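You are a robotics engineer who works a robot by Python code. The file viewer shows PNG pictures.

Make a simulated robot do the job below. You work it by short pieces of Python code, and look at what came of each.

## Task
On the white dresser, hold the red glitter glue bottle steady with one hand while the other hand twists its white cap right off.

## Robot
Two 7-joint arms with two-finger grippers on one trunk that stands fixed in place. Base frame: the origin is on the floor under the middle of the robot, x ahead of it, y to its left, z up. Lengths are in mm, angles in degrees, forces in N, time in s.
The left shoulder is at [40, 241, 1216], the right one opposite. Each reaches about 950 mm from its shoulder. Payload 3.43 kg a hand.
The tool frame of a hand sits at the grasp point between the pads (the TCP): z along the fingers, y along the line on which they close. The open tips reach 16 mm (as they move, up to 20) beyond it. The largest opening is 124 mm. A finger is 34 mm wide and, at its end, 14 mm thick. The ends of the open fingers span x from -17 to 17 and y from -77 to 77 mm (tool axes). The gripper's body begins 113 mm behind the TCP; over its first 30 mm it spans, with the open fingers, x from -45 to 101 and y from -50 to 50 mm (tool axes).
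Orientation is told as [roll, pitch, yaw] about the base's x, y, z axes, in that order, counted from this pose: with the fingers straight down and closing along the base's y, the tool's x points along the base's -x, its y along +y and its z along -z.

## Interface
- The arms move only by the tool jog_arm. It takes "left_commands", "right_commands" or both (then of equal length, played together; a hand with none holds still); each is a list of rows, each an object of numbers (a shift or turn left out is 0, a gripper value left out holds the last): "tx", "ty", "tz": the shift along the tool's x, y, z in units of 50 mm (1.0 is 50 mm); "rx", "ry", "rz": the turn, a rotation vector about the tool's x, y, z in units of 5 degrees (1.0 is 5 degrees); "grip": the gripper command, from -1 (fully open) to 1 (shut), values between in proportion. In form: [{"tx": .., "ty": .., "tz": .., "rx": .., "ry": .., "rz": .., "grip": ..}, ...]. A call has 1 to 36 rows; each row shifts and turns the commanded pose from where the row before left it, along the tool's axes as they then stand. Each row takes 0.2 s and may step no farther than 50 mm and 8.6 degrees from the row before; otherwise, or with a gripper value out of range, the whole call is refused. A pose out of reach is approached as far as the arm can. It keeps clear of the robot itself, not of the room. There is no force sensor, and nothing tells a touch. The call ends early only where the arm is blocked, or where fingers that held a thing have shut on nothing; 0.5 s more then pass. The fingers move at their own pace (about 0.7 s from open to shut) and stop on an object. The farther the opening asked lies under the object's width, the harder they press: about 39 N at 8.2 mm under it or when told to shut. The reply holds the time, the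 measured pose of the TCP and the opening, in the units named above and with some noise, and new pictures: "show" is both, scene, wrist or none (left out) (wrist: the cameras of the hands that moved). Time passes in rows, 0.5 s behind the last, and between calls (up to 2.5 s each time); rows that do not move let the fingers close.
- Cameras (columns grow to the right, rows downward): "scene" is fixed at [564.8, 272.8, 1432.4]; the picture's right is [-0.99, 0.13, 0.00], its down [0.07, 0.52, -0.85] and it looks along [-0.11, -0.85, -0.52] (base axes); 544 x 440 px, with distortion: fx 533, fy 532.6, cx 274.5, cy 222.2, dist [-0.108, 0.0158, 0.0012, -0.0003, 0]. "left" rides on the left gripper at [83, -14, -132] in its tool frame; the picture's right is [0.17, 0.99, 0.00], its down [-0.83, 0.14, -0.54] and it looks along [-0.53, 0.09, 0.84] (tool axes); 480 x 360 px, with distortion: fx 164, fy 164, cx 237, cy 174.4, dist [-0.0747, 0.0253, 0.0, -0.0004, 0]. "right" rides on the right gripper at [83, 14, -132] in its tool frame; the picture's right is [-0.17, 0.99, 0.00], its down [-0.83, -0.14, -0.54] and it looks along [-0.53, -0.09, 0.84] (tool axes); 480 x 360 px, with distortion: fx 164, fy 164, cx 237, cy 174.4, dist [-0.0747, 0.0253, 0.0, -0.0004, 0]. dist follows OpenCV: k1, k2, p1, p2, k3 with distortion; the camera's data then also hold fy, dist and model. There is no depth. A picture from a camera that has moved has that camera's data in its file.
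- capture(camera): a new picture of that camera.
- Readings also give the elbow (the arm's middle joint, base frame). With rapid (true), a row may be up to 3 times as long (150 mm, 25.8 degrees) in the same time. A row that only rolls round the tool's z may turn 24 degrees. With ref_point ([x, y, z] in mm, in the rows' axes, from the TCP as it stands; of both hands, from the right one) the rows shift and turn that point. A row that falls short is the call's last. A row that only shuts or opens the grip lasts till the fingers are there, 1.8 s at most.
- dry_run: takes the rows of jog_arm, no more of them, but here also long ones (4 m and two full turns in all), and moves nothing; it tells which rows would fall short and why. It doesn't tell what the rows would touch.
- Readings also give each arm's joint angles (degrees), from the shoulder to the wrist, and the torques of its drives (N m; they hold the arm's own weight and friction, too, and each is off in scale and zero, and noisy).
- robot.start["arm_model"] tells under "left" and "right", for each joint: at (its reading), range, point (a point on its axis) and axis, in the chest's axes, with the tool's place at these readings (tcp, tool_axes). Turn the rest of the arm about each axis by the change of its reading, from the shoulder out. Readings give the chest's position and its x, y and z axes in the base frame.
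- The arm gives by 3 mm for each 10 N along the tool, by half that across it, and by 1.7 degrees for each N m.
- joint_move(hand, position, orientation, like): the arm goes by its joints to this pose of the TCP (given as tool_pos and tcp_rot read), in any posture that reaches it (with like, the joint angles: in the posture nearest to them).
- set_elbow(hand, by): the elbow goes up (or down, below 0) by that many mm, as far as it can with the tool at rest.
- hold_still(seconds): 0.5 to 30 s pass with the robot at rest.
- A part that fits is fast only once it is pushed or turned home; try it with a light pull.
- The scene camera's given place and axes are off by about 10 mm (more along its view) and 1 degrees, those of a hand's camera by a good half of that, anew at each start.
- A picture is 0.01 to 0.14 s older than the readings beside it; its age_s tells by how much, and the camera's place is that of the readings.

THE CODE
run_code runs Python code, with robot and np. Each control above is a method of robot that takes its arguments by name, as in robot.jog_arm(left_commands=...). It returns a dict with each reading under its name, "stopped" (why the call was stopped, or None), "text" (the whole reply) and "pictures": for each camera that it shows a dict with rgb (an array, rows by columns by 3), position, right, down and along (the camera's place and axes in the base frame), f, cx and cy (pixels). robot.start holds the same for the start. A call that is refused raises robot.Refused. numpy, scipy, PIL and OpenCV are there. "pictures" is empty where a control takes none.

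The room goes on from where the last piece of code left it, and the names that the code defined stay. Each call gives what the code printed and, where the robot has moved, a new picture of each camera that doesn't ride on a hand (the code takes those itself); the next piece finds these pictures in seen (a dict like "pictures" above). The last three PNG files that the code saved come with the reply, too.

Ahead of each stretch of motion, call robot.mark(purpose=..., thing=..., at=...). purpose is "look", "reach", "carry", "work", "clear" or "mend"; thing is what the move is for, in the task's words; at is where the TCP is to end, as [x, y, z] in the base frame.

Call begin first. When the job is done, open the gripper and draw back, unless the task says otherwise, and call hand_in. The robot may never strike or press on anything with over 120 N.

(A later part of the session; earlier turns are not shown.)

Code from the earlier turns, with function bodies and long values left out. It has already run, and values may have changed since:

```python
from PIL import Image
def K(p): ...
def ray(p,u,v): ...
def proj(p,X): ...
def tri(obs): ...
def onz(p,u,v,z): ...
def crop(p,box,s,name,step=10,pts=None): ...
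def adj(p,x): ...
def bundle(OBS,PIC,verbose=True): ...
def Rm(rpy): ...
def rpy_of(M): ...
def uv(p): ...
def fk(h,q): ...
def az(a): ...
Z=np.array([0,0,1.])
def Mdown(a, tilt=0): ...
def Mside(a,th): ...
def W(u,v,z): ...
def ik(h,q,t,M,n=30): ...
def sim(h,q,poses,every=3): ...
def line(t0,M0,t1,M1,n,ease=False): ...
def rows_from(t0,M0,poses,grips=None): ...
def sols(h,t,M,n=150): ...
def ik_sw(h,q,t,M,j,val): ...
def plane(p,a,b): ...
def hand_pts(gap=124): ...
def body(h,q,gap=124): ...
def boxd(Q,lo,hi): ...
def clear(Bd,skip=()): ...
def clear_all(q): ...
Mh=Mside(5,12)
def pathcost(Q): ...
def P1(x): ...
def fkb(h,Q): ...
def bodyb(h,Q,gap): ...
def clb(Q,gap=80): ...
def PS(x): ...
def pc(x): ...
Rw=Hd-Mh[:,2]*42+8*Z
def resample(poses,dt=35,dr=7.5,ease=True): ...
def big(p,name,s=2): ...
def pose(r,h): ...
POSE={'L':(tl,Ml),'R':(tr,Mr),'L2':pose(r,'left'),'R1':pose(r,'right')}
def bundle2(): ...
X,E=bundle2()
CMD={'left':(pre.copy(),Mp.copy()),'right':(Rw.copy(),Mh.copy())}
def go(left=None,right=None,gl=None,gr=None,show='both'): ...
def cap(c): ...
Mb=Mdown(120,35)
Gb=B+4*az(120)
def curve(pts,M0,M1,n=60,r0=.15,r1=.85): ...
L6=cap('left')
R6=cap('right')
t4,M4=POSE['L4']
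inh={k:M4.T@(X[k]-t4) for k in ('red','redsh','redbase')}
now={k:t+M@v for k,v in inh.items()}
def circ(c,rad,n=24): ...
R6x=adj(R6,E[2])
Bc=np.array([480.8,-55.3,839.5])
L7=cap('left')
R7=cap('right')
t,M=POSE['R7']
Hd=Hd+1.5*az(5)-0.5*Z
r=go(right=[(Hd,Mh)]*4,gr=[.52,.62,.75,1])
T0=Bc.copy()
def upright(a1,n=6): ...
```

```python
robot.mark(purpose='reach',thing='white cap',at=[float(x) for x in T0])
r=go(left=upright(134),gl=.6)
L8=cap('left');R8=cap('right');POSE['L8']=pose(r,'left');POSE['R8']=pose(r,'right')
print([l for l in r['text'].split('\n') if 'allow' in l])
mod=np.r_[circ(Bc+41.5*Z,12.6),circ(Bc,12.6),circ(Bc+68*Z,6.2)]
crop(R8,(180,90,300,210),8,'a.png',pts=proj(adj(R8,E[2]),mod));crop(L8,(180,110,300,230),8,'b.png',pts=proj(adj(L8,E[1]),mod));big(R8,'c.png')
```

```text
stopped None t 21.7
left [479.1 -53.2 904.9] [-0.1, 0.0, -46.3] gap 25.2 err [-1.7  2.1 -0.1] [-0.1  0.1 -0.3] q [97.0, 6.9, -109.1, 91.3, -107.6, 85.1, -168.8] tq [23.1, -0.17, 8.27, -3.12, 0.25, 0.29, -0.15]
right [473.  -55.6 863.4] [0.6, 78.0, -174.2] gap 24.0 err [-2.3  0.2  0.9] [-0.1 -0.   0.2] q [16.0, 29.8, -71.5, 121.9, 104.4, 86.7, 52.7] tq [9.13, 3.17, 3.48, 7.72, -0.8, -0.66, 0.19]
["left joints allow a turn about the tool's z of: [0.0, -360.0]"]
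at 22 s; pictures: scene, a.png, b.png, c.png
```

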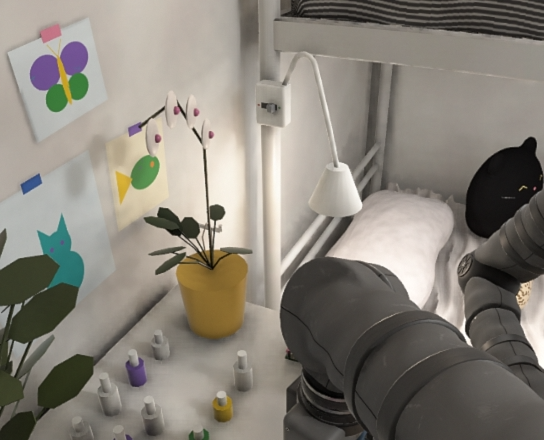

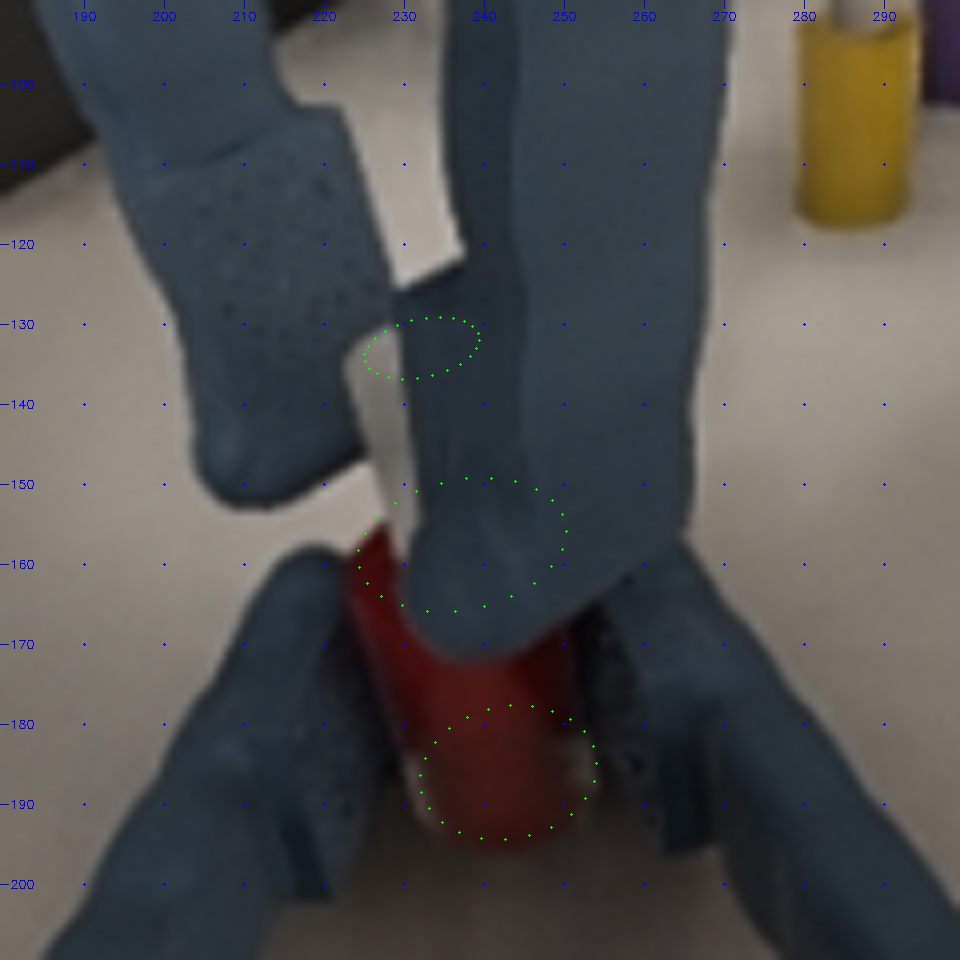

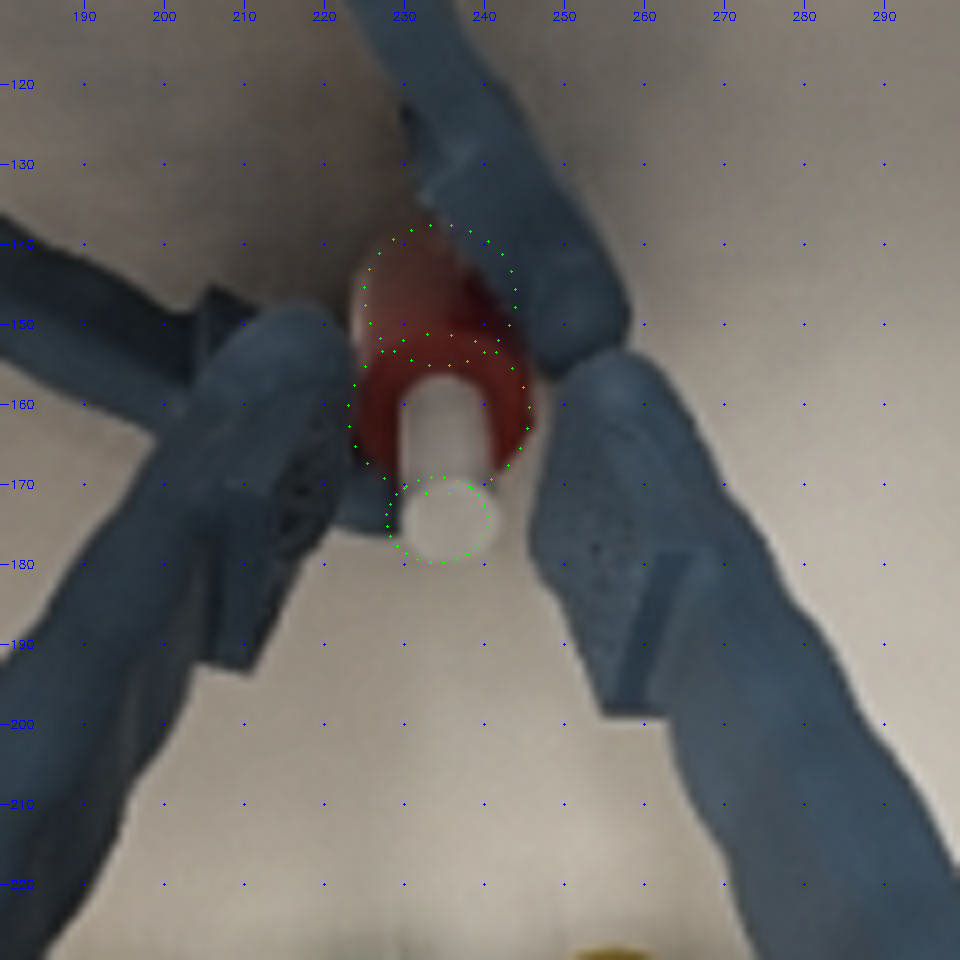

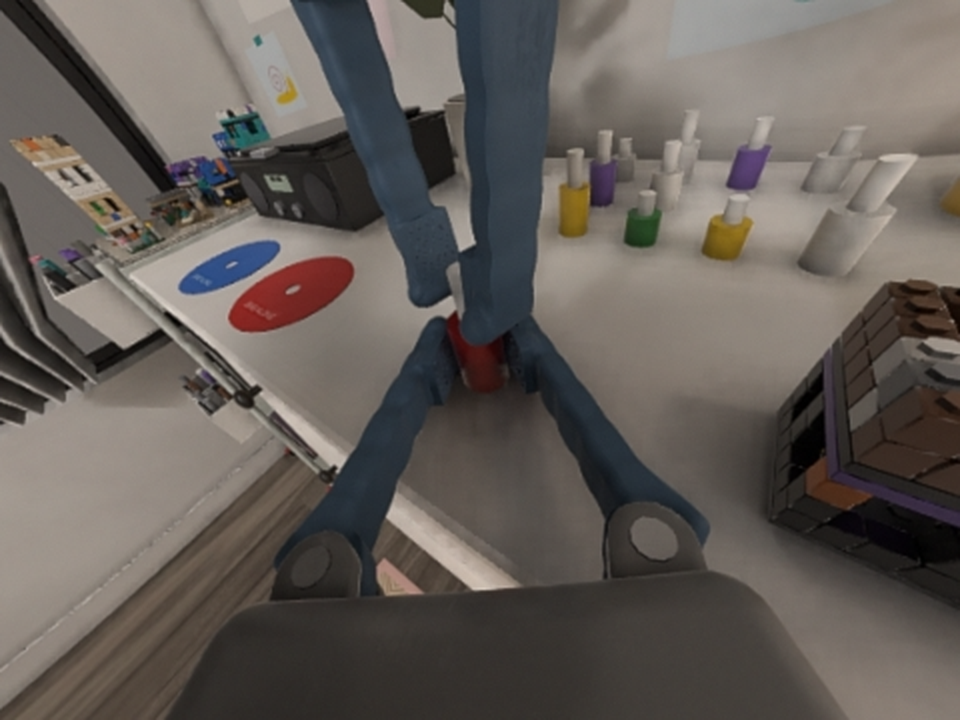

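```python
T0=np.array([481.2,-55.0,904.5])
r=go(left=[(T0,Mdown(134))]*3,gl=[.75,.9,1])
assert 9<r['left_finger_gap']<14
L9=cap('left');R9=cap('right');POSE['L9']=pose(r,'left')
robot.mark(purpose='work',thing='white cap',at=[float(x) for x in T0+1.3*Z])
angs=[5,14,28,45,63,81,99,117,135,152,167,176,180]
r=go(left=[(T0+Z*2.6*a/360,Mdown(134+a)) for a in angs])
L10=cap('left');R10=cap('right');POSE['L10']=pose(r,'left')
def pair(ps,box,s,name):
    ims=[]
    for p in ps:
        crop(p,box,s,'tmp_.jpg');ims.append(np.array(Image.open('tmp_.jpg')))
    Image.fromarray(np.hstack(ims)).save(name)
pair([R9,R10],(195,100,285,210),7,'a.png');pair([L9,L10],(190,110,280,220),7,'b.png')
```

```text
stopped None t 23.3
left [479.6 -54.7 903.6] [0.0, 0.0, -46.3] gap 12.1 err [-1.6  0.3 -0.9] [ 0.   0.  -0.3] q [97.1, 6.7, -109.2, 91.0, -107.6, 85.2, -168.9] tq [22.79, 0.39, 8.62, -3.29, 0.2, 0.31, -0.07]
right [473.  -55.6 863.4] [0.8, 77.9, -173.9] gap 24.0 err [-2.3  0.2  0.9] [-0.2  0.1  0.3] q [16.0, 29.7, -71.5, 121.9, 104.4, 86.7, 52.6] tq [8.63, 3.16, 3.75, 7.61, -0.82, -0.53, 0.19]
stopped None t 26.4
left [481.3 -53.8 906. ] [0.0, -0.2, 134.2] gap 12.1 err [0.1 1.2 0.2] [0.1 0.1 0.2] q [83.2, 9.3, -91.8, 90.9, -130.0, 105.7, 2.6] tq [22.2, -0.62, 9.16, -2.08, -0.74, -0.32, -0.07]
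right [474.4 -56.1 862.1] [0.3, 78.0, -174.6] gap 24.0 err [-0.9 -0.3 -0.4] [-0.1 -0.   0.1] q [16.1, 29.8, -71.5, 121.8, 104.5, 86.5, 53.0] tq [8.29, 2.22, 2.87, 8.6, -0.68, -0.7, 0.07]
at 26 s; pictures: scene, a.png, b.png
```

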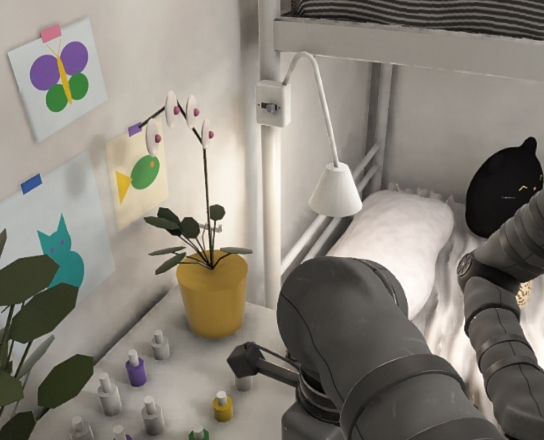

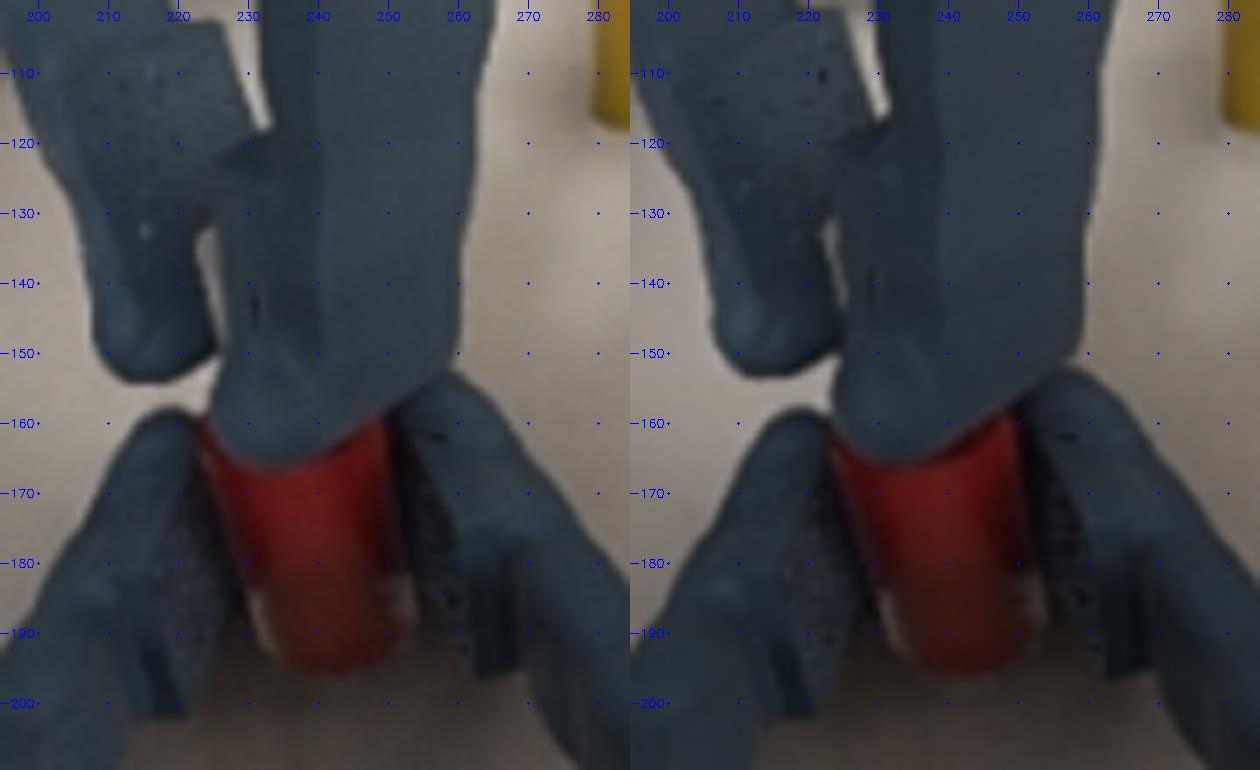

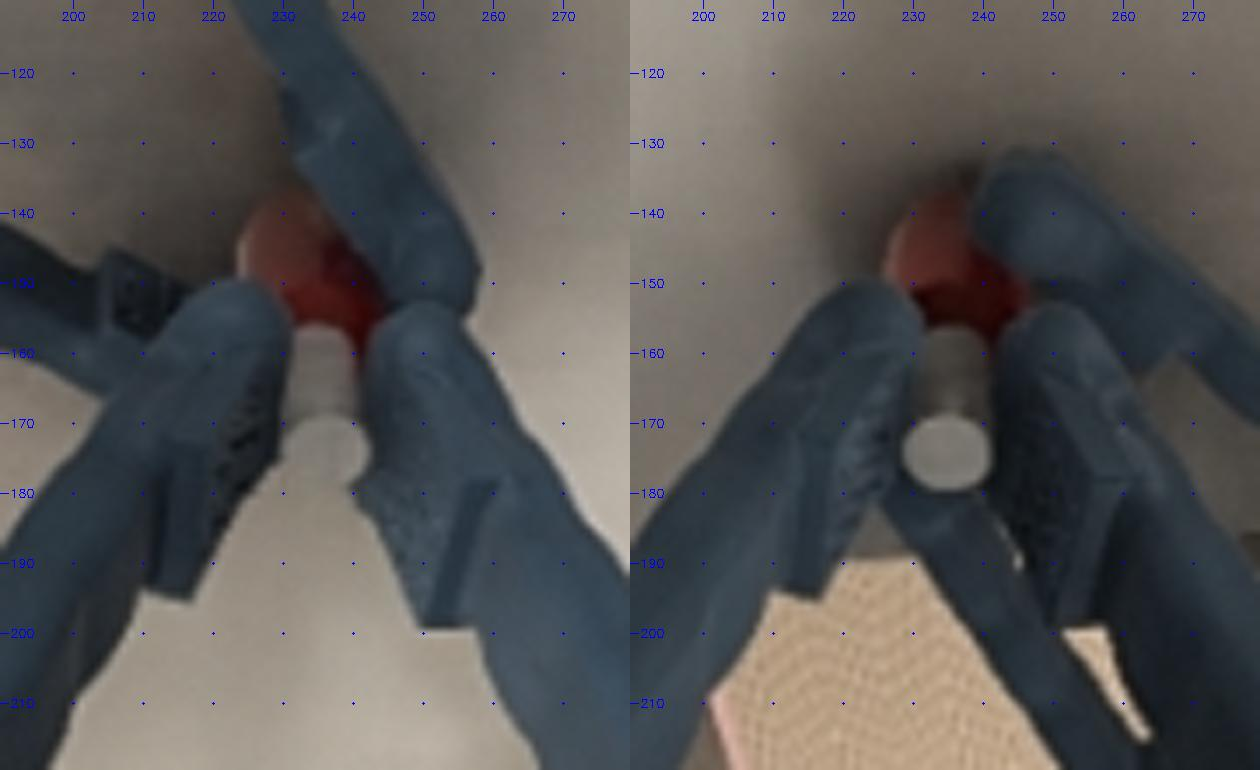

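```python
angs=[187,201,220,240,260,280,300,318,333,344,350]
ps=[(T0+Z*(1.3+2.0*(a-180)/170),Mdown(134+a)) for a in angs]
ps+=[(ps[-1][0]+Z*h,ps[-1][1]) for h in (1.5,3)]
d_=robot.dry_run(left_commands=rows_from(*CMD['left'],ps))['text'];print(d_);assert d_.startswith('every')
robot.mark(purpose='work',thing='white cap',at=[float(x) for x in ps[-1][0]])
r=go(left=ps)
L11=cap('left');R11=cap('right');POSE['L11']=pose(r,'left')
pair([R9,R11],(195,100,285,210),7,'a.png');pair([L9,L11],(190,110,280,220),7,'b.png')
print([l for l in r['text'].split('\n') if 'allow' in l])
```

```text
every row is in reach
stopped None t 29.4
left [481.5 -53.7 909.8] [0.2, 0.2, -55.9] gap 12.1 err [ 0.3  1.3 -1. ] [ 0.3 -0.1  0.1] q [71.9, 8.2, -77.4, 91.0, -151.5, 124.3, 159.8] tq [23.22, -1.79, 8.93, 0.15, -0.23, 0.1, -0.18]
right [473.9 -55.9 862.3] [0.8, 77.9, -174.0] gap 24.0 err [-1.4 -0.1 -0.2] [-0.2  0.1  0.2] q [16.0, 29.8, -71.5, 121.9, 104.6, 86.7, 52.7] tq [7.77, 2.63, 3.35, 7.86, -0.66, -0.38, 0.13]
["left joints allow a turn about the tool's z of: [350.0, -20.0]"]
at 29 s; pictures: scene, a.png, b.png
```

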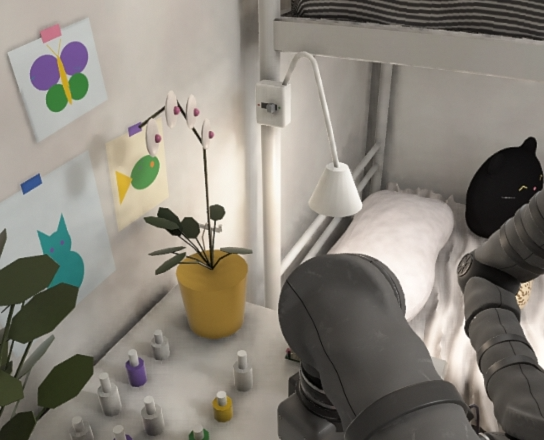

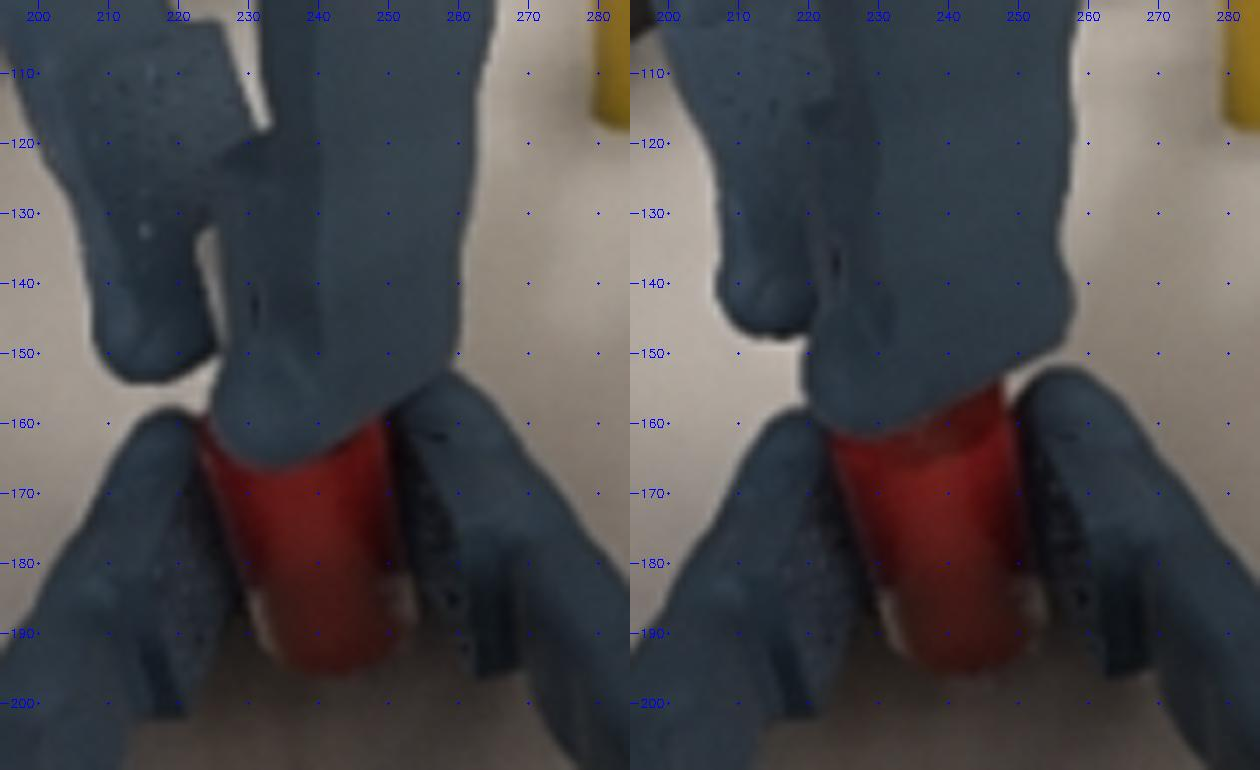

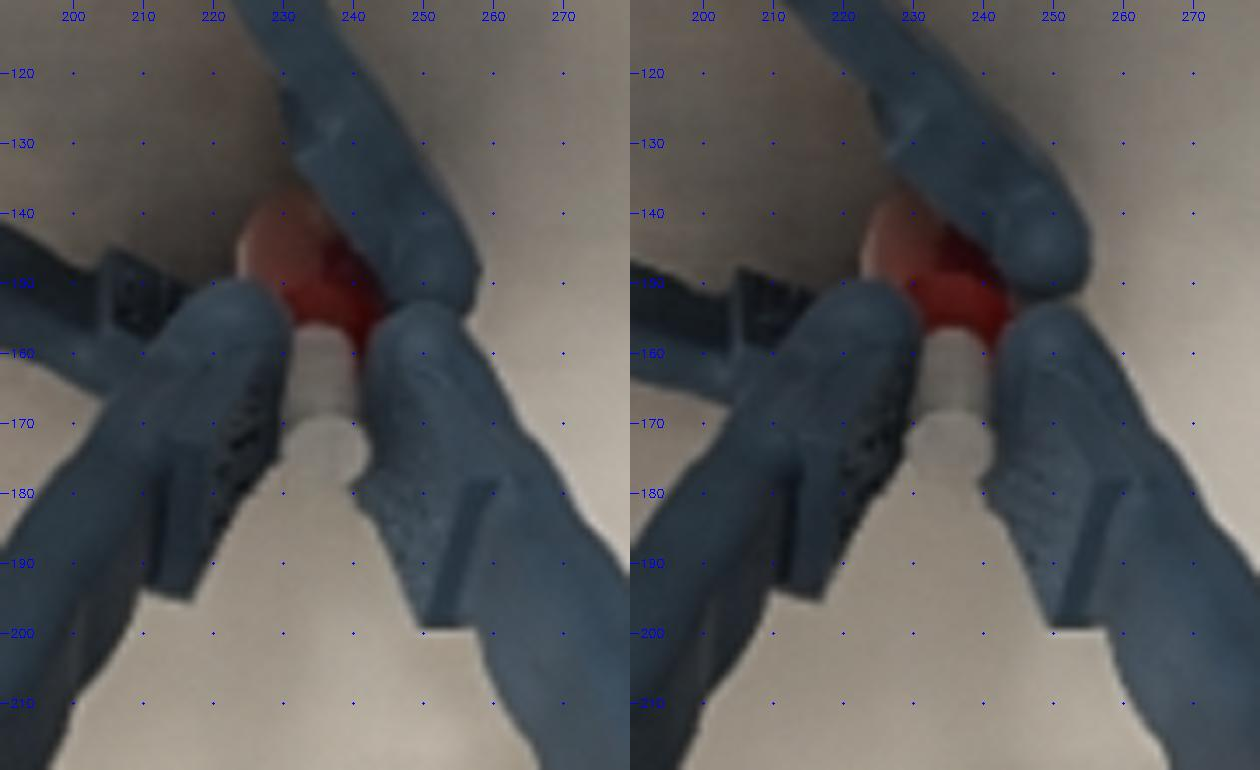

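```python
t_,M_=CMD['left']
robot.mark(purpose='work',thing='white cap',at=[float(x) for x in t_+30*Z])
r=go(left=[(t_+Z*h,M_) for h in (2,5)])
if r['right_tool_pos'][2]<863.6 and r['left_tool_pos'][2]>913.3:
    r=go(left=[(t_+Z*h,M_) for h in (11,20,27,30)])
L12=cap('left');R12=cap('right');POSE['L12']=pose(r,'left')
pair([R11,R12],(195,90,285,210),7,'a.png');pair([L11,L12],(190,110,280,220),7,'b.png');big(L12,'c.png')
```

```text
stopped None t 30.3
left [482.2 -56.1 915.9] [0.2, 0.2, -55.9] gap 12.1 err [ 1.  -1.1  0.1] [ 0.3 -0.1  0.1] q [72.4, 8.1, -77.3, 91.0, -151.3, 124.7, 159.7] tq [22.63, -1.81, 8.75, 0.96, 0.13, 0.27, -0.14]
right [475.1 -55.4 863. ] [0.6, 78.0, -174.2] gap 24.0 err [-0.2  0.4  0.5] [-0.1 -0.   0.2] q [16.0, 29.8, -71.5, 121.9, 104.5, 86.6, 52.8] tq [7.73, 3.3, 3.36, 7.62, -0.82, -0.52, 0.16]
stopped None t 31.4
left [482.2 -54.7 940.2] [0.2, 0.2, -55.9] gap 12.1 err [ 1.   0.3 -0.6] [ 0.3 -0.1  0.1] q [75.0, 8.1, -76.6, 91.6, -149.8, 126.8, 159.3] tq [22.74, -2.15, 8.57, -0.07, 0.22, 0.34, -0.15]
right [474.9 -55.5 863. ] [0.6, 78.0, -174.2] gap 24.0 err [-0.4  0.3  0.5] [-0.1 -0.   0.2] q [16.0, 29.8, -71.5, 121.9, 104.5, 86.6, 52.8] tq [8.56, 3.12, 3.61, 7.59, -0.74, -0.52, 0.16]
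at 31 s; pictures: scene, a.png, b.png, c.png
```

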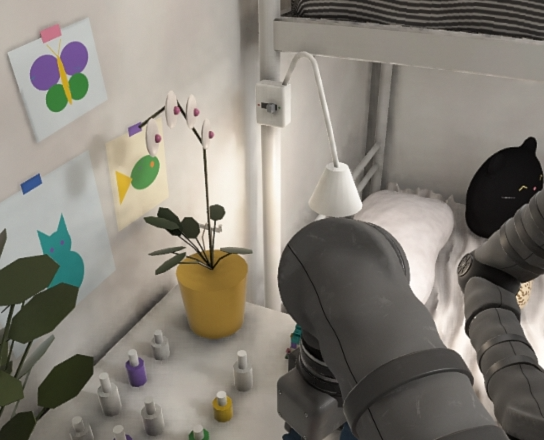

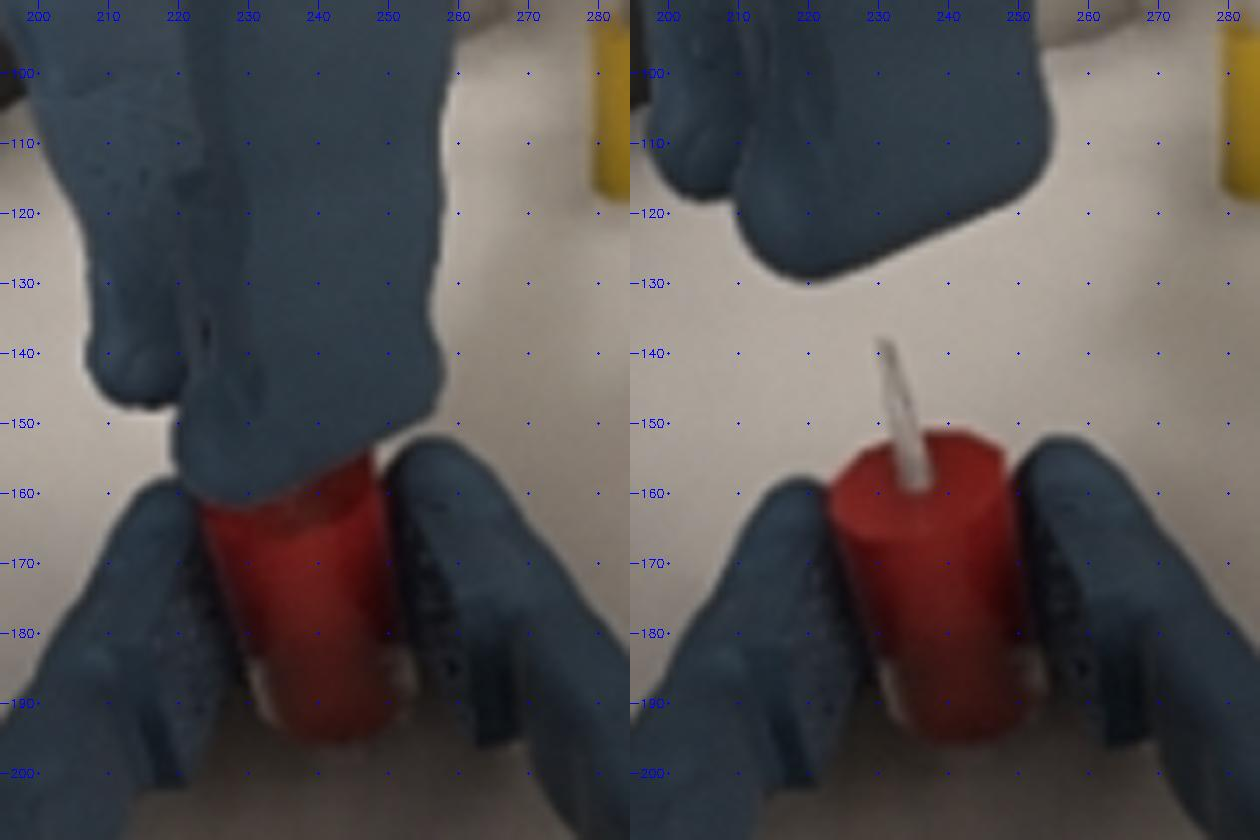

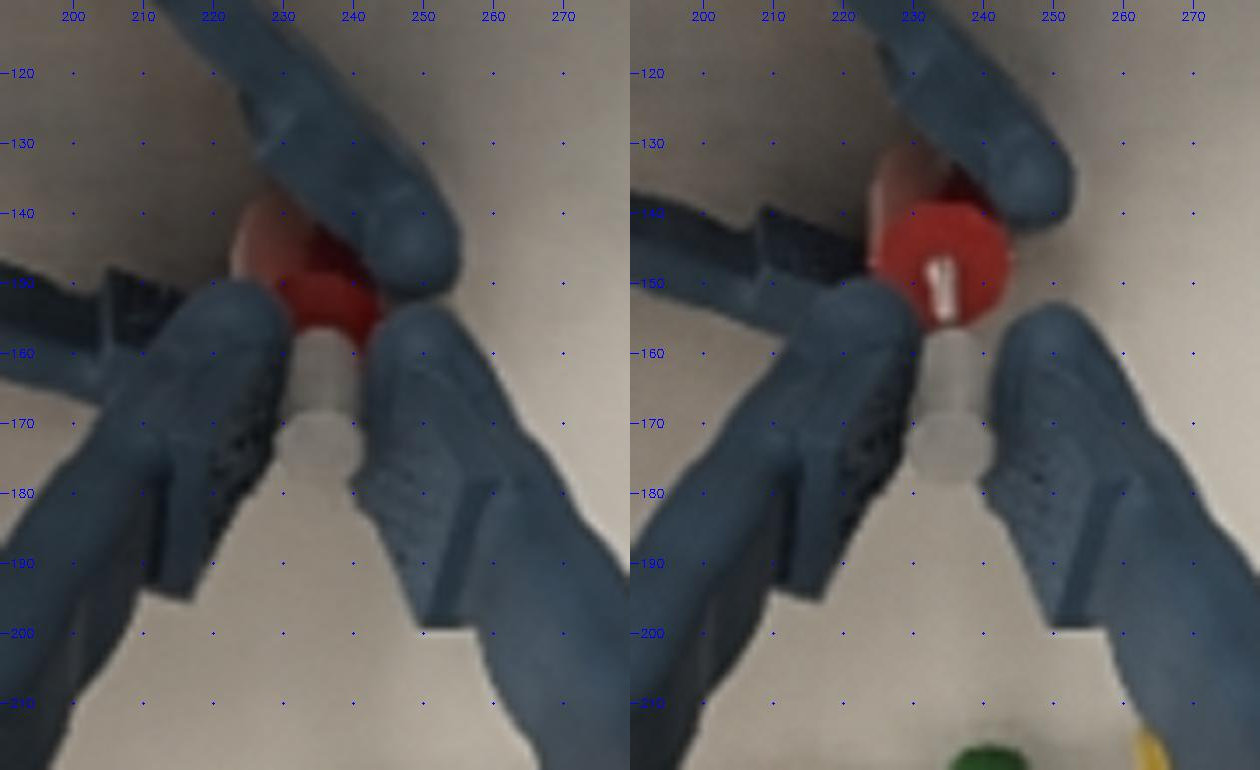

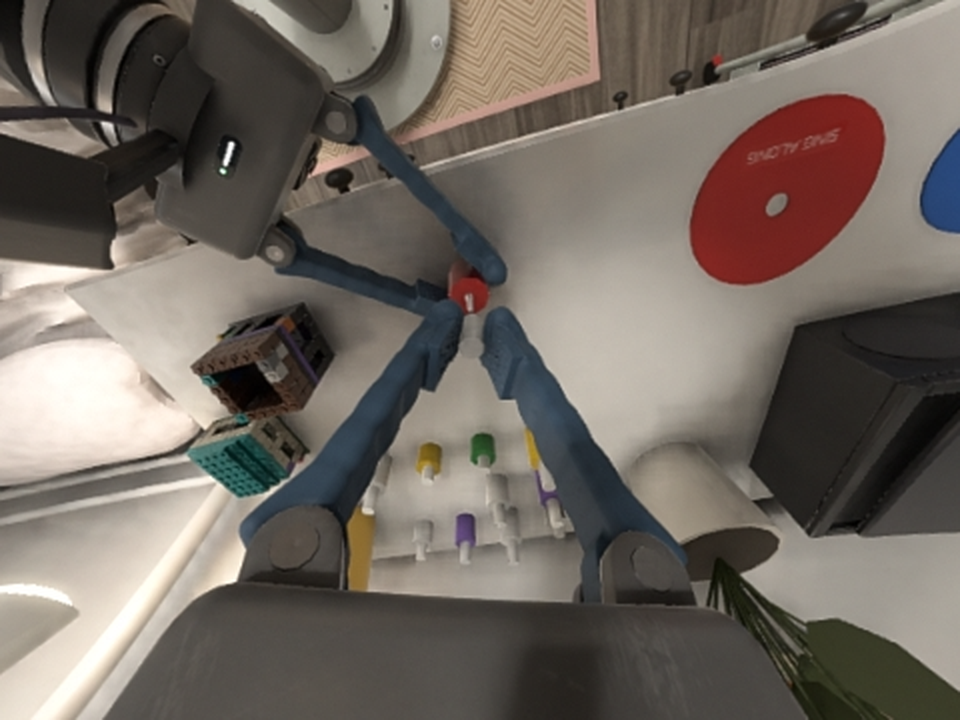

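```python
t_,M_=CMD['left']
Cp=np.array([550,-35,861.4]);Mc=Mdown(105)
cv=curve([t_,t_+[30,8,2],Cp+70*Z,Cp+9*Z],M_,Mc,r0=0,r1=.8)
ps=resample(cv,dt=22)+[(Cp+h*Z,Mc) for h in (4,1.5,0)]
d_=robot.dry_run(left_commands=rows_from(*CMD['left'],ps))['text'];print(d_);assert d_.startswith('every')
robot.mark(purpose='carry',thing='white cap',at=[float(x) for x in Cp])
r=go(left=ps)
L13=cap('left');R13=cap('right');POSE['L13']=pose(r,'left')
crop(R13,(170,90,280,200),8,'a.png');pair([L12,L13],(190,110,280,220),7,'b.png');big(L13,'c.png')
```

```text
every row is in reach
stopped None t 33.7
left [549.9 -33.9 861.9] [-0.1, 0.4, -75.1] gap 12.1 err [-0.1  1.1  0.5] [ 0.4  0.2 -0.1] q [73.3, 7.5, -82.7, 75.5, -143.3, 110.9, 135.8] tq [22.16, -2.34, 6.53, -0.32, -0.11, -0.27, -0.17]
right [474.7 -55.4 863.1] [0.7, 78.0, -174.1] gap 24.0 err [-0.6  0.4  0.6] [-0.1 -0.   0.2] q [16.0, 29.8, -71.5, 121.9, 104.5, 86.7, 52.8] tq [8.81, 2.88, 3.8, 7.5, -0.91, -0.55, 0.14]
at 34 s; pictures: scene, a.png, b.png, c.png
```

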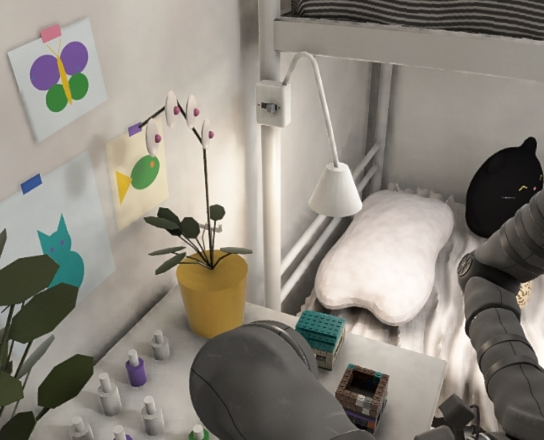

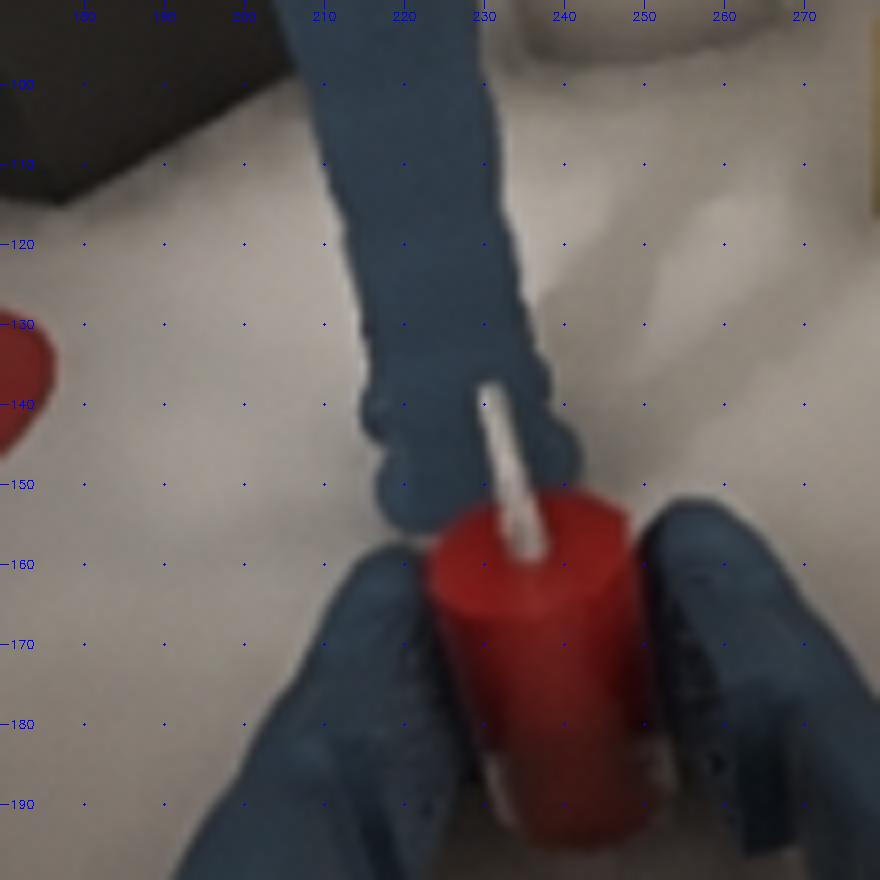

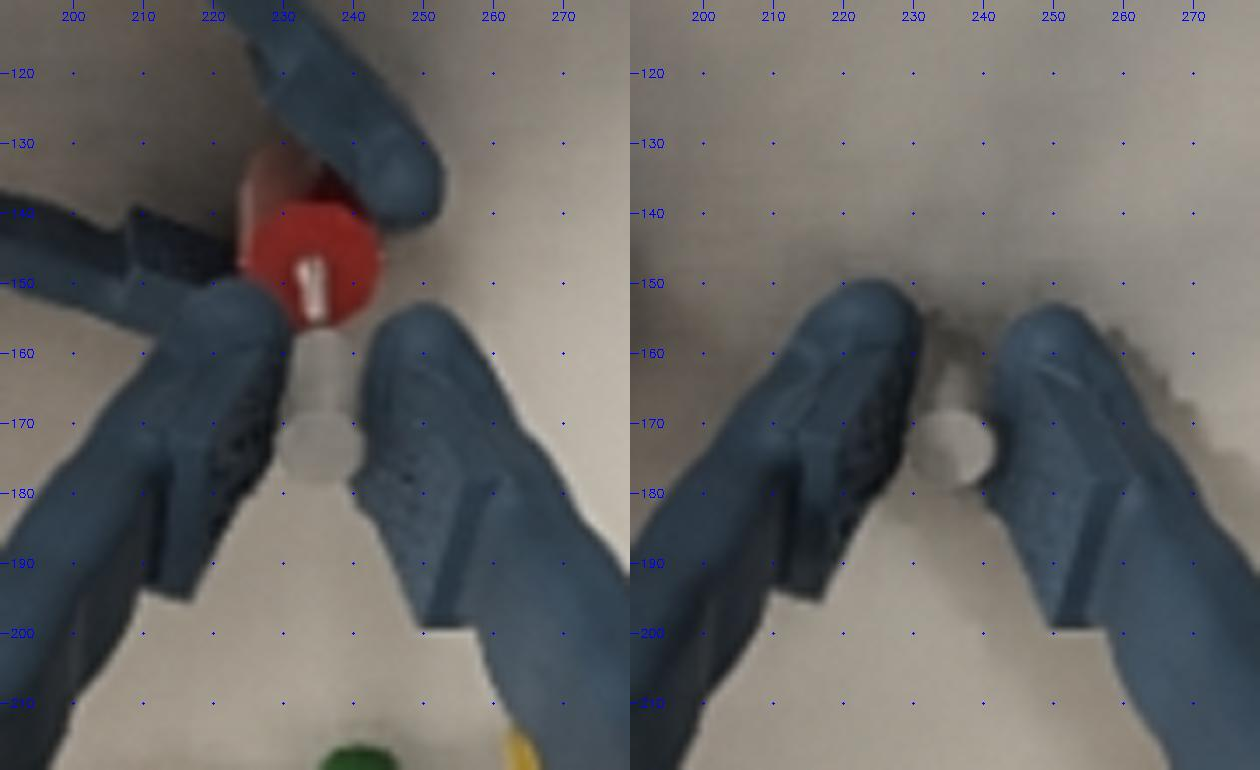

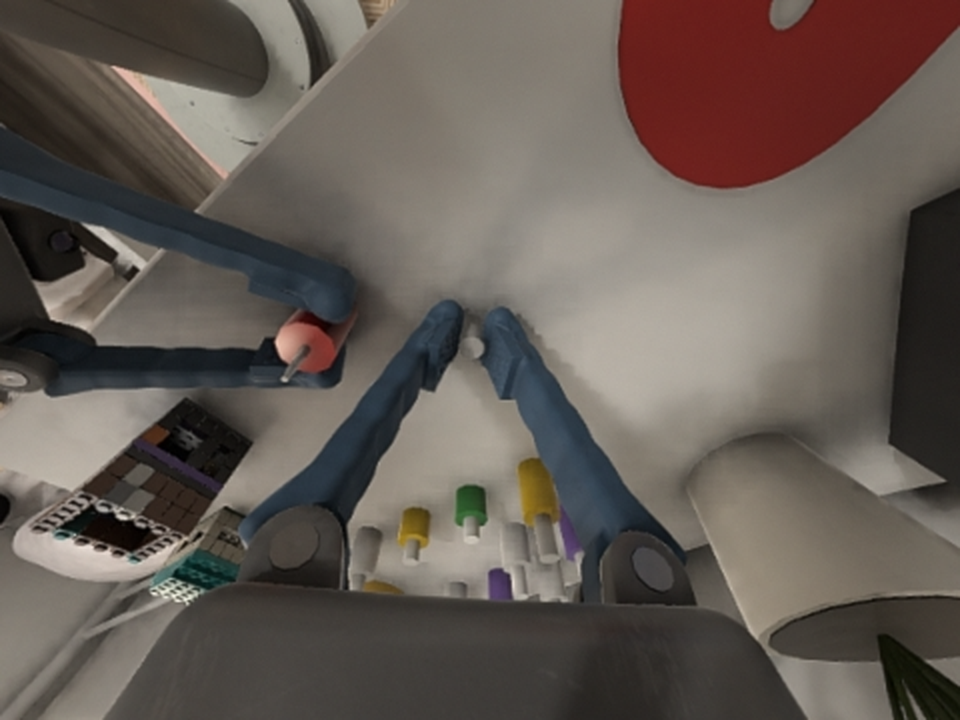

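```python
Bc=tri([(adj(R13,E[2]),235.5,158.3),(adj(L13,E[1]),152.3,173.5)]);print(Bc);Bc=Bc[0]
HOME=X['redbase'].copy()
Rb=Hd-68*az(5)+16*Z
for aB,aH in ((92,108),(88,104),(96,112)):
    MB,MH=Mdown(aB,35),Mdown(aH,35)
    GB=np.r_[Bc[:2],873]+3*az(aB);GH=np.r_[HOME[:2],873]+3*az(aH)
    pl=[(Cp+50*Z,Mc),(GB-MB[:,2]*55,MB),(GB,MB),(GB+85*Z,MB),(GH+85*Z+12*az(117),MH),(GH+45*Z,MH),(GH,MH),(GH-MH[:,2]*100,MH)]
    q=np.array(r['left_joint angles'])
    for t_,M_ in pl:
        q=ik('left',q,t_,M_);print('  ',q,{k:round(v) for k,v in clear(body('left',q,38)[0]).items() if v<40})
    print(aB,aH,robot.dry_run(left_commands=rows_from(*CMD['left'],pl,.38),right_commands=rows_from(*CMD['right'],[(Rb,Mh)]*len(pl),.3))['text'])
```

```text
(array([480.1, -54.9, 881.1]), [array([ 0.5, -0.6]), array([-0.2, -0.8])])
   [  77.7    8.2  -81.6   78.  -141.5  115.   135.4] {}
   [  54.7   30.5  -61.2  108.3 -129.6   88.   132.4] {}
   [  51.6   25.9  -63.9  103.6 -133.2   83.9  132.8] {'dresser': 15}
   [  59.4   25.9  -61.2  107.5 -130.3   91.7  135.8] {}
   [  70.5  -18.4  -61.7   47.5 -140.7   78.8  142.1] {'bottles': 37, 'pot': 18, 'leaves': 17, 'plant': -17}
   [  68.5  -22.2  -61.    38.6 -139.9   73.2  138.6] {'bottles': 10, 'white': 24, 'clear': 34, 'pot': 10, 'leaves': 21, 'plant': -17}
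   [  65.4  -24.1  -60.4   32.7 -139.3   67.9  135.9] {'dresser': 15, 'bottles': -10, 'white': -3, 'clear': 24, 'pot': 10, 'plant': -17}
   [  67.4   -9.2  -63.2   62.8 -142.4   82.6  146. ] {'bottles': 31, 'white': 33, 'plant': -17}
92 108 every row is in reach
   [  77.7    8.2  -81.6   78.  -141.5  115.   135.4] {}
   [  55.7   29.9  -61.5  105.8 -126.8   88.8  126.6] {}
   [  52.5   25.5  -64.2  101.5 -130.3   84.7  127.2] {'dresser': 15}
   [  60.2   25.5  -61.5  105.4 -127.5   92.3  130.4] {}
   [  71.5  -19.   -61.5   44.3 -137.    78.9  135.6] {'bottles': 38, 'pot': 20, 'leaves': 15, 'plant': -27}
   [  69.8  -23.3  -60.5   34.4 -135.9   73.3  131.3] {'bottles': 12, 'white': 22, 'clear': 33, 'pot': 11, 'leaves': 19, 'plant': -26}
   [  67.1  -25.8  -59.6   27.2 -134.9   68.   127.6] {'dresser': 15, 'bottles': -10, 'white': -3, 'clear': 23, 'pot': 11, 'plant': -26}
   [  68.6   -9.6  -63.2   59.4 -138.1   82.1  139.6] {'bottles': 31, 'white': 33, 'plant': -27}
88 104 every row is in reach
   [  77.7    8.2  -81.6   78.  -141.5  115.   135.4] {}
   [  53.8   30.9  -61.   110.7 -132.7   87.5  138.2] {}
   [  50.7   26.3  -63.8  105.5 -136.3   83.4  138.4] {'dresser': 15}
   [  58.7   26.1  -61.   109.5 -133.2   91.4  141.2] {}
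   [  69.7  -18.   -62.    50.1 -144.4   79.   148.3] {'bottles': 37, 'pot': 17, 'leaves': 18, 'plant': -7}
   [  67.4  -21.5  -61.4   41.8 -143.9   73.3  145.4] {'bottles': 9, 'white': 25, 'clear': 35, 'pot': 9, 'leaves': 22, 'plant': -7}
   [  64.2  -23.1  -61.1   36.7 -143.5   68.   143.3] {'dresser': 15, 'bottles': -10, 'white': -2, 'clear': 26, 'pot': 9, 'plant': -7}
   [  66.5   -9.1  -63.5   65.6 -146.5   83.3  152.2] {'bottles': 31, 'white': 33, 'plant': -7}
96 112 every row is in reach
at 34 s; pictures: scene
```

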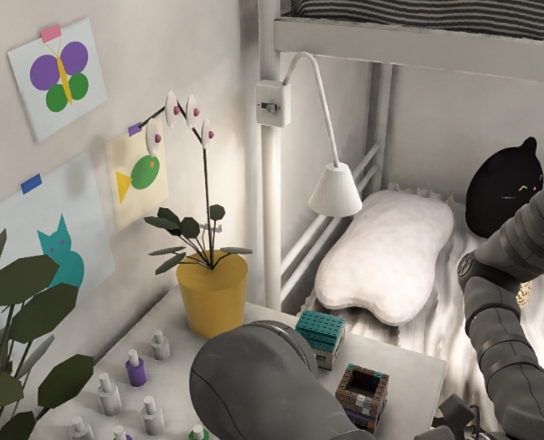

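```python
aB,aH=105,121
MB,MH=Mdown(aB,37),Mdown(aH,37)
GB=np.r_[480.8,-55,874.5]+3*az(aB);GH=np.r_[HOME[:2],874.5]+3*az(aH)
preB=GB-MB[:,2]*50
pl=[(Cp+50*Z,Mc),(preB,MB),(GB,MB),(GB+85*Z,MB),(GH+85*Z+12*az(117),MH),(GH+45*Z,MH),(GH,MH),(GH-MH[:,2]*100,MH)]
d_=robot.dry_run(left_commands=rows_from(*CMD['left'],pl,.38),right_commands=rows_from(*CMD['right'],[(Rb,Mh)]*len(pl),.3))['text'];print(d_);assert d_.startswith('every')
robot.mark(purpose='clear',thing='white cap and red glitter glue bottle',at=[float(x) for x in Cp+42*Z])
LL=[(Cp,Mc)]*5+[(Cp+h*Z,Mc) for h in (6,18,32,42)]
RR=[(Hd,Mh)]*5+[(Hd+(Rb-Hd)*s,Mh) for s in (.15,.45,.8,1)]
r=go(left=LL,right=RR,gl=[.82,.72,.55,.36]+[.36]*5,gr=[.62,.52,.35,.2]+[.2]*5)
assert r['stopped'] is None
robot.mark(purpose='reach',thing='red glitter glue bottle',at=[float(x) for x in GB])
ps=resample(curve([Cp+42*Z,Cp+[-20,12,58],preB+[10,5,12],preB],Mc,MB,r0=0,r1=1),dt=25,dr=8.3)
r=go(left=ps)
L14=cap('left');R14=cap('right');POSE['L14']=pose(r,'left')
b0=np.array([480.8,-55,839.5]);mod=np.r_[circ(b0+41.5*Z,12.6),circ(b0,12.6)]
crop(R14,(170,90,290,200),8,'a.png',pts=proj(adj(R14,E[2]),mod));crop(L14,(180,100,330,220),7,'b.png',pts=proj(adj(L14,E[1]),mod));big(L14,'c.png')
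```

```text
every row is in reach
stopped None t 37.4
left [548.8 -34.  901.7] [-0.1, 0.4, -75.1] gap 39.1 err [-1.2  1.  -1.7] [ 0.4  0.2 -0.1] q [77.2, 7.9, -82.2, 77.2, -141.5, 114.3, 135.2] tq [24.84, -2.36, 8.31, -0.14, 0.21, 0.33, -0.19]
right [406.  -63.2 879. ] [0.6, 78.0, -174.2] gap 49.5 err [-1.6 -1.5  0.5] [-0.1 -0.   0.2] q [7.5, 31.7, -72.9, 130.7, 95.1, 91.1, 47.5] tq [5.11, 3.34, 2.52, 7.94, -1.0, -0.63, 0.21]
stopped None t 39.2
left [471.8 -23.  913.5] [-0.1, -36.9, -75.0] gap 39.1 err [-0.4  0.  -0.9] [ 0.1  0.1 -0.1] q [48.9, 31.2, -58.8, 115.6, -141.2, 86.4, 149.4] tq [17.93, 0.69, 7.84, 2.78, 0.3, -0.35, -0.13]
right [406.1 -63.2 878.8] [0.6, 78.0, -174.2] gap 49.5 err [-1.5 -1.5  0.3] [-0.1 -0.   0.2] q [7.5, 31.7, -72.9, 130.7, 95.1, 91.1, 47.6] tq [5.11, 2.88, 2.67, 7.87, -1.03, -0.63, 0.12]
at 39 s; pictures: scene, a.png, b.png, c.png
```

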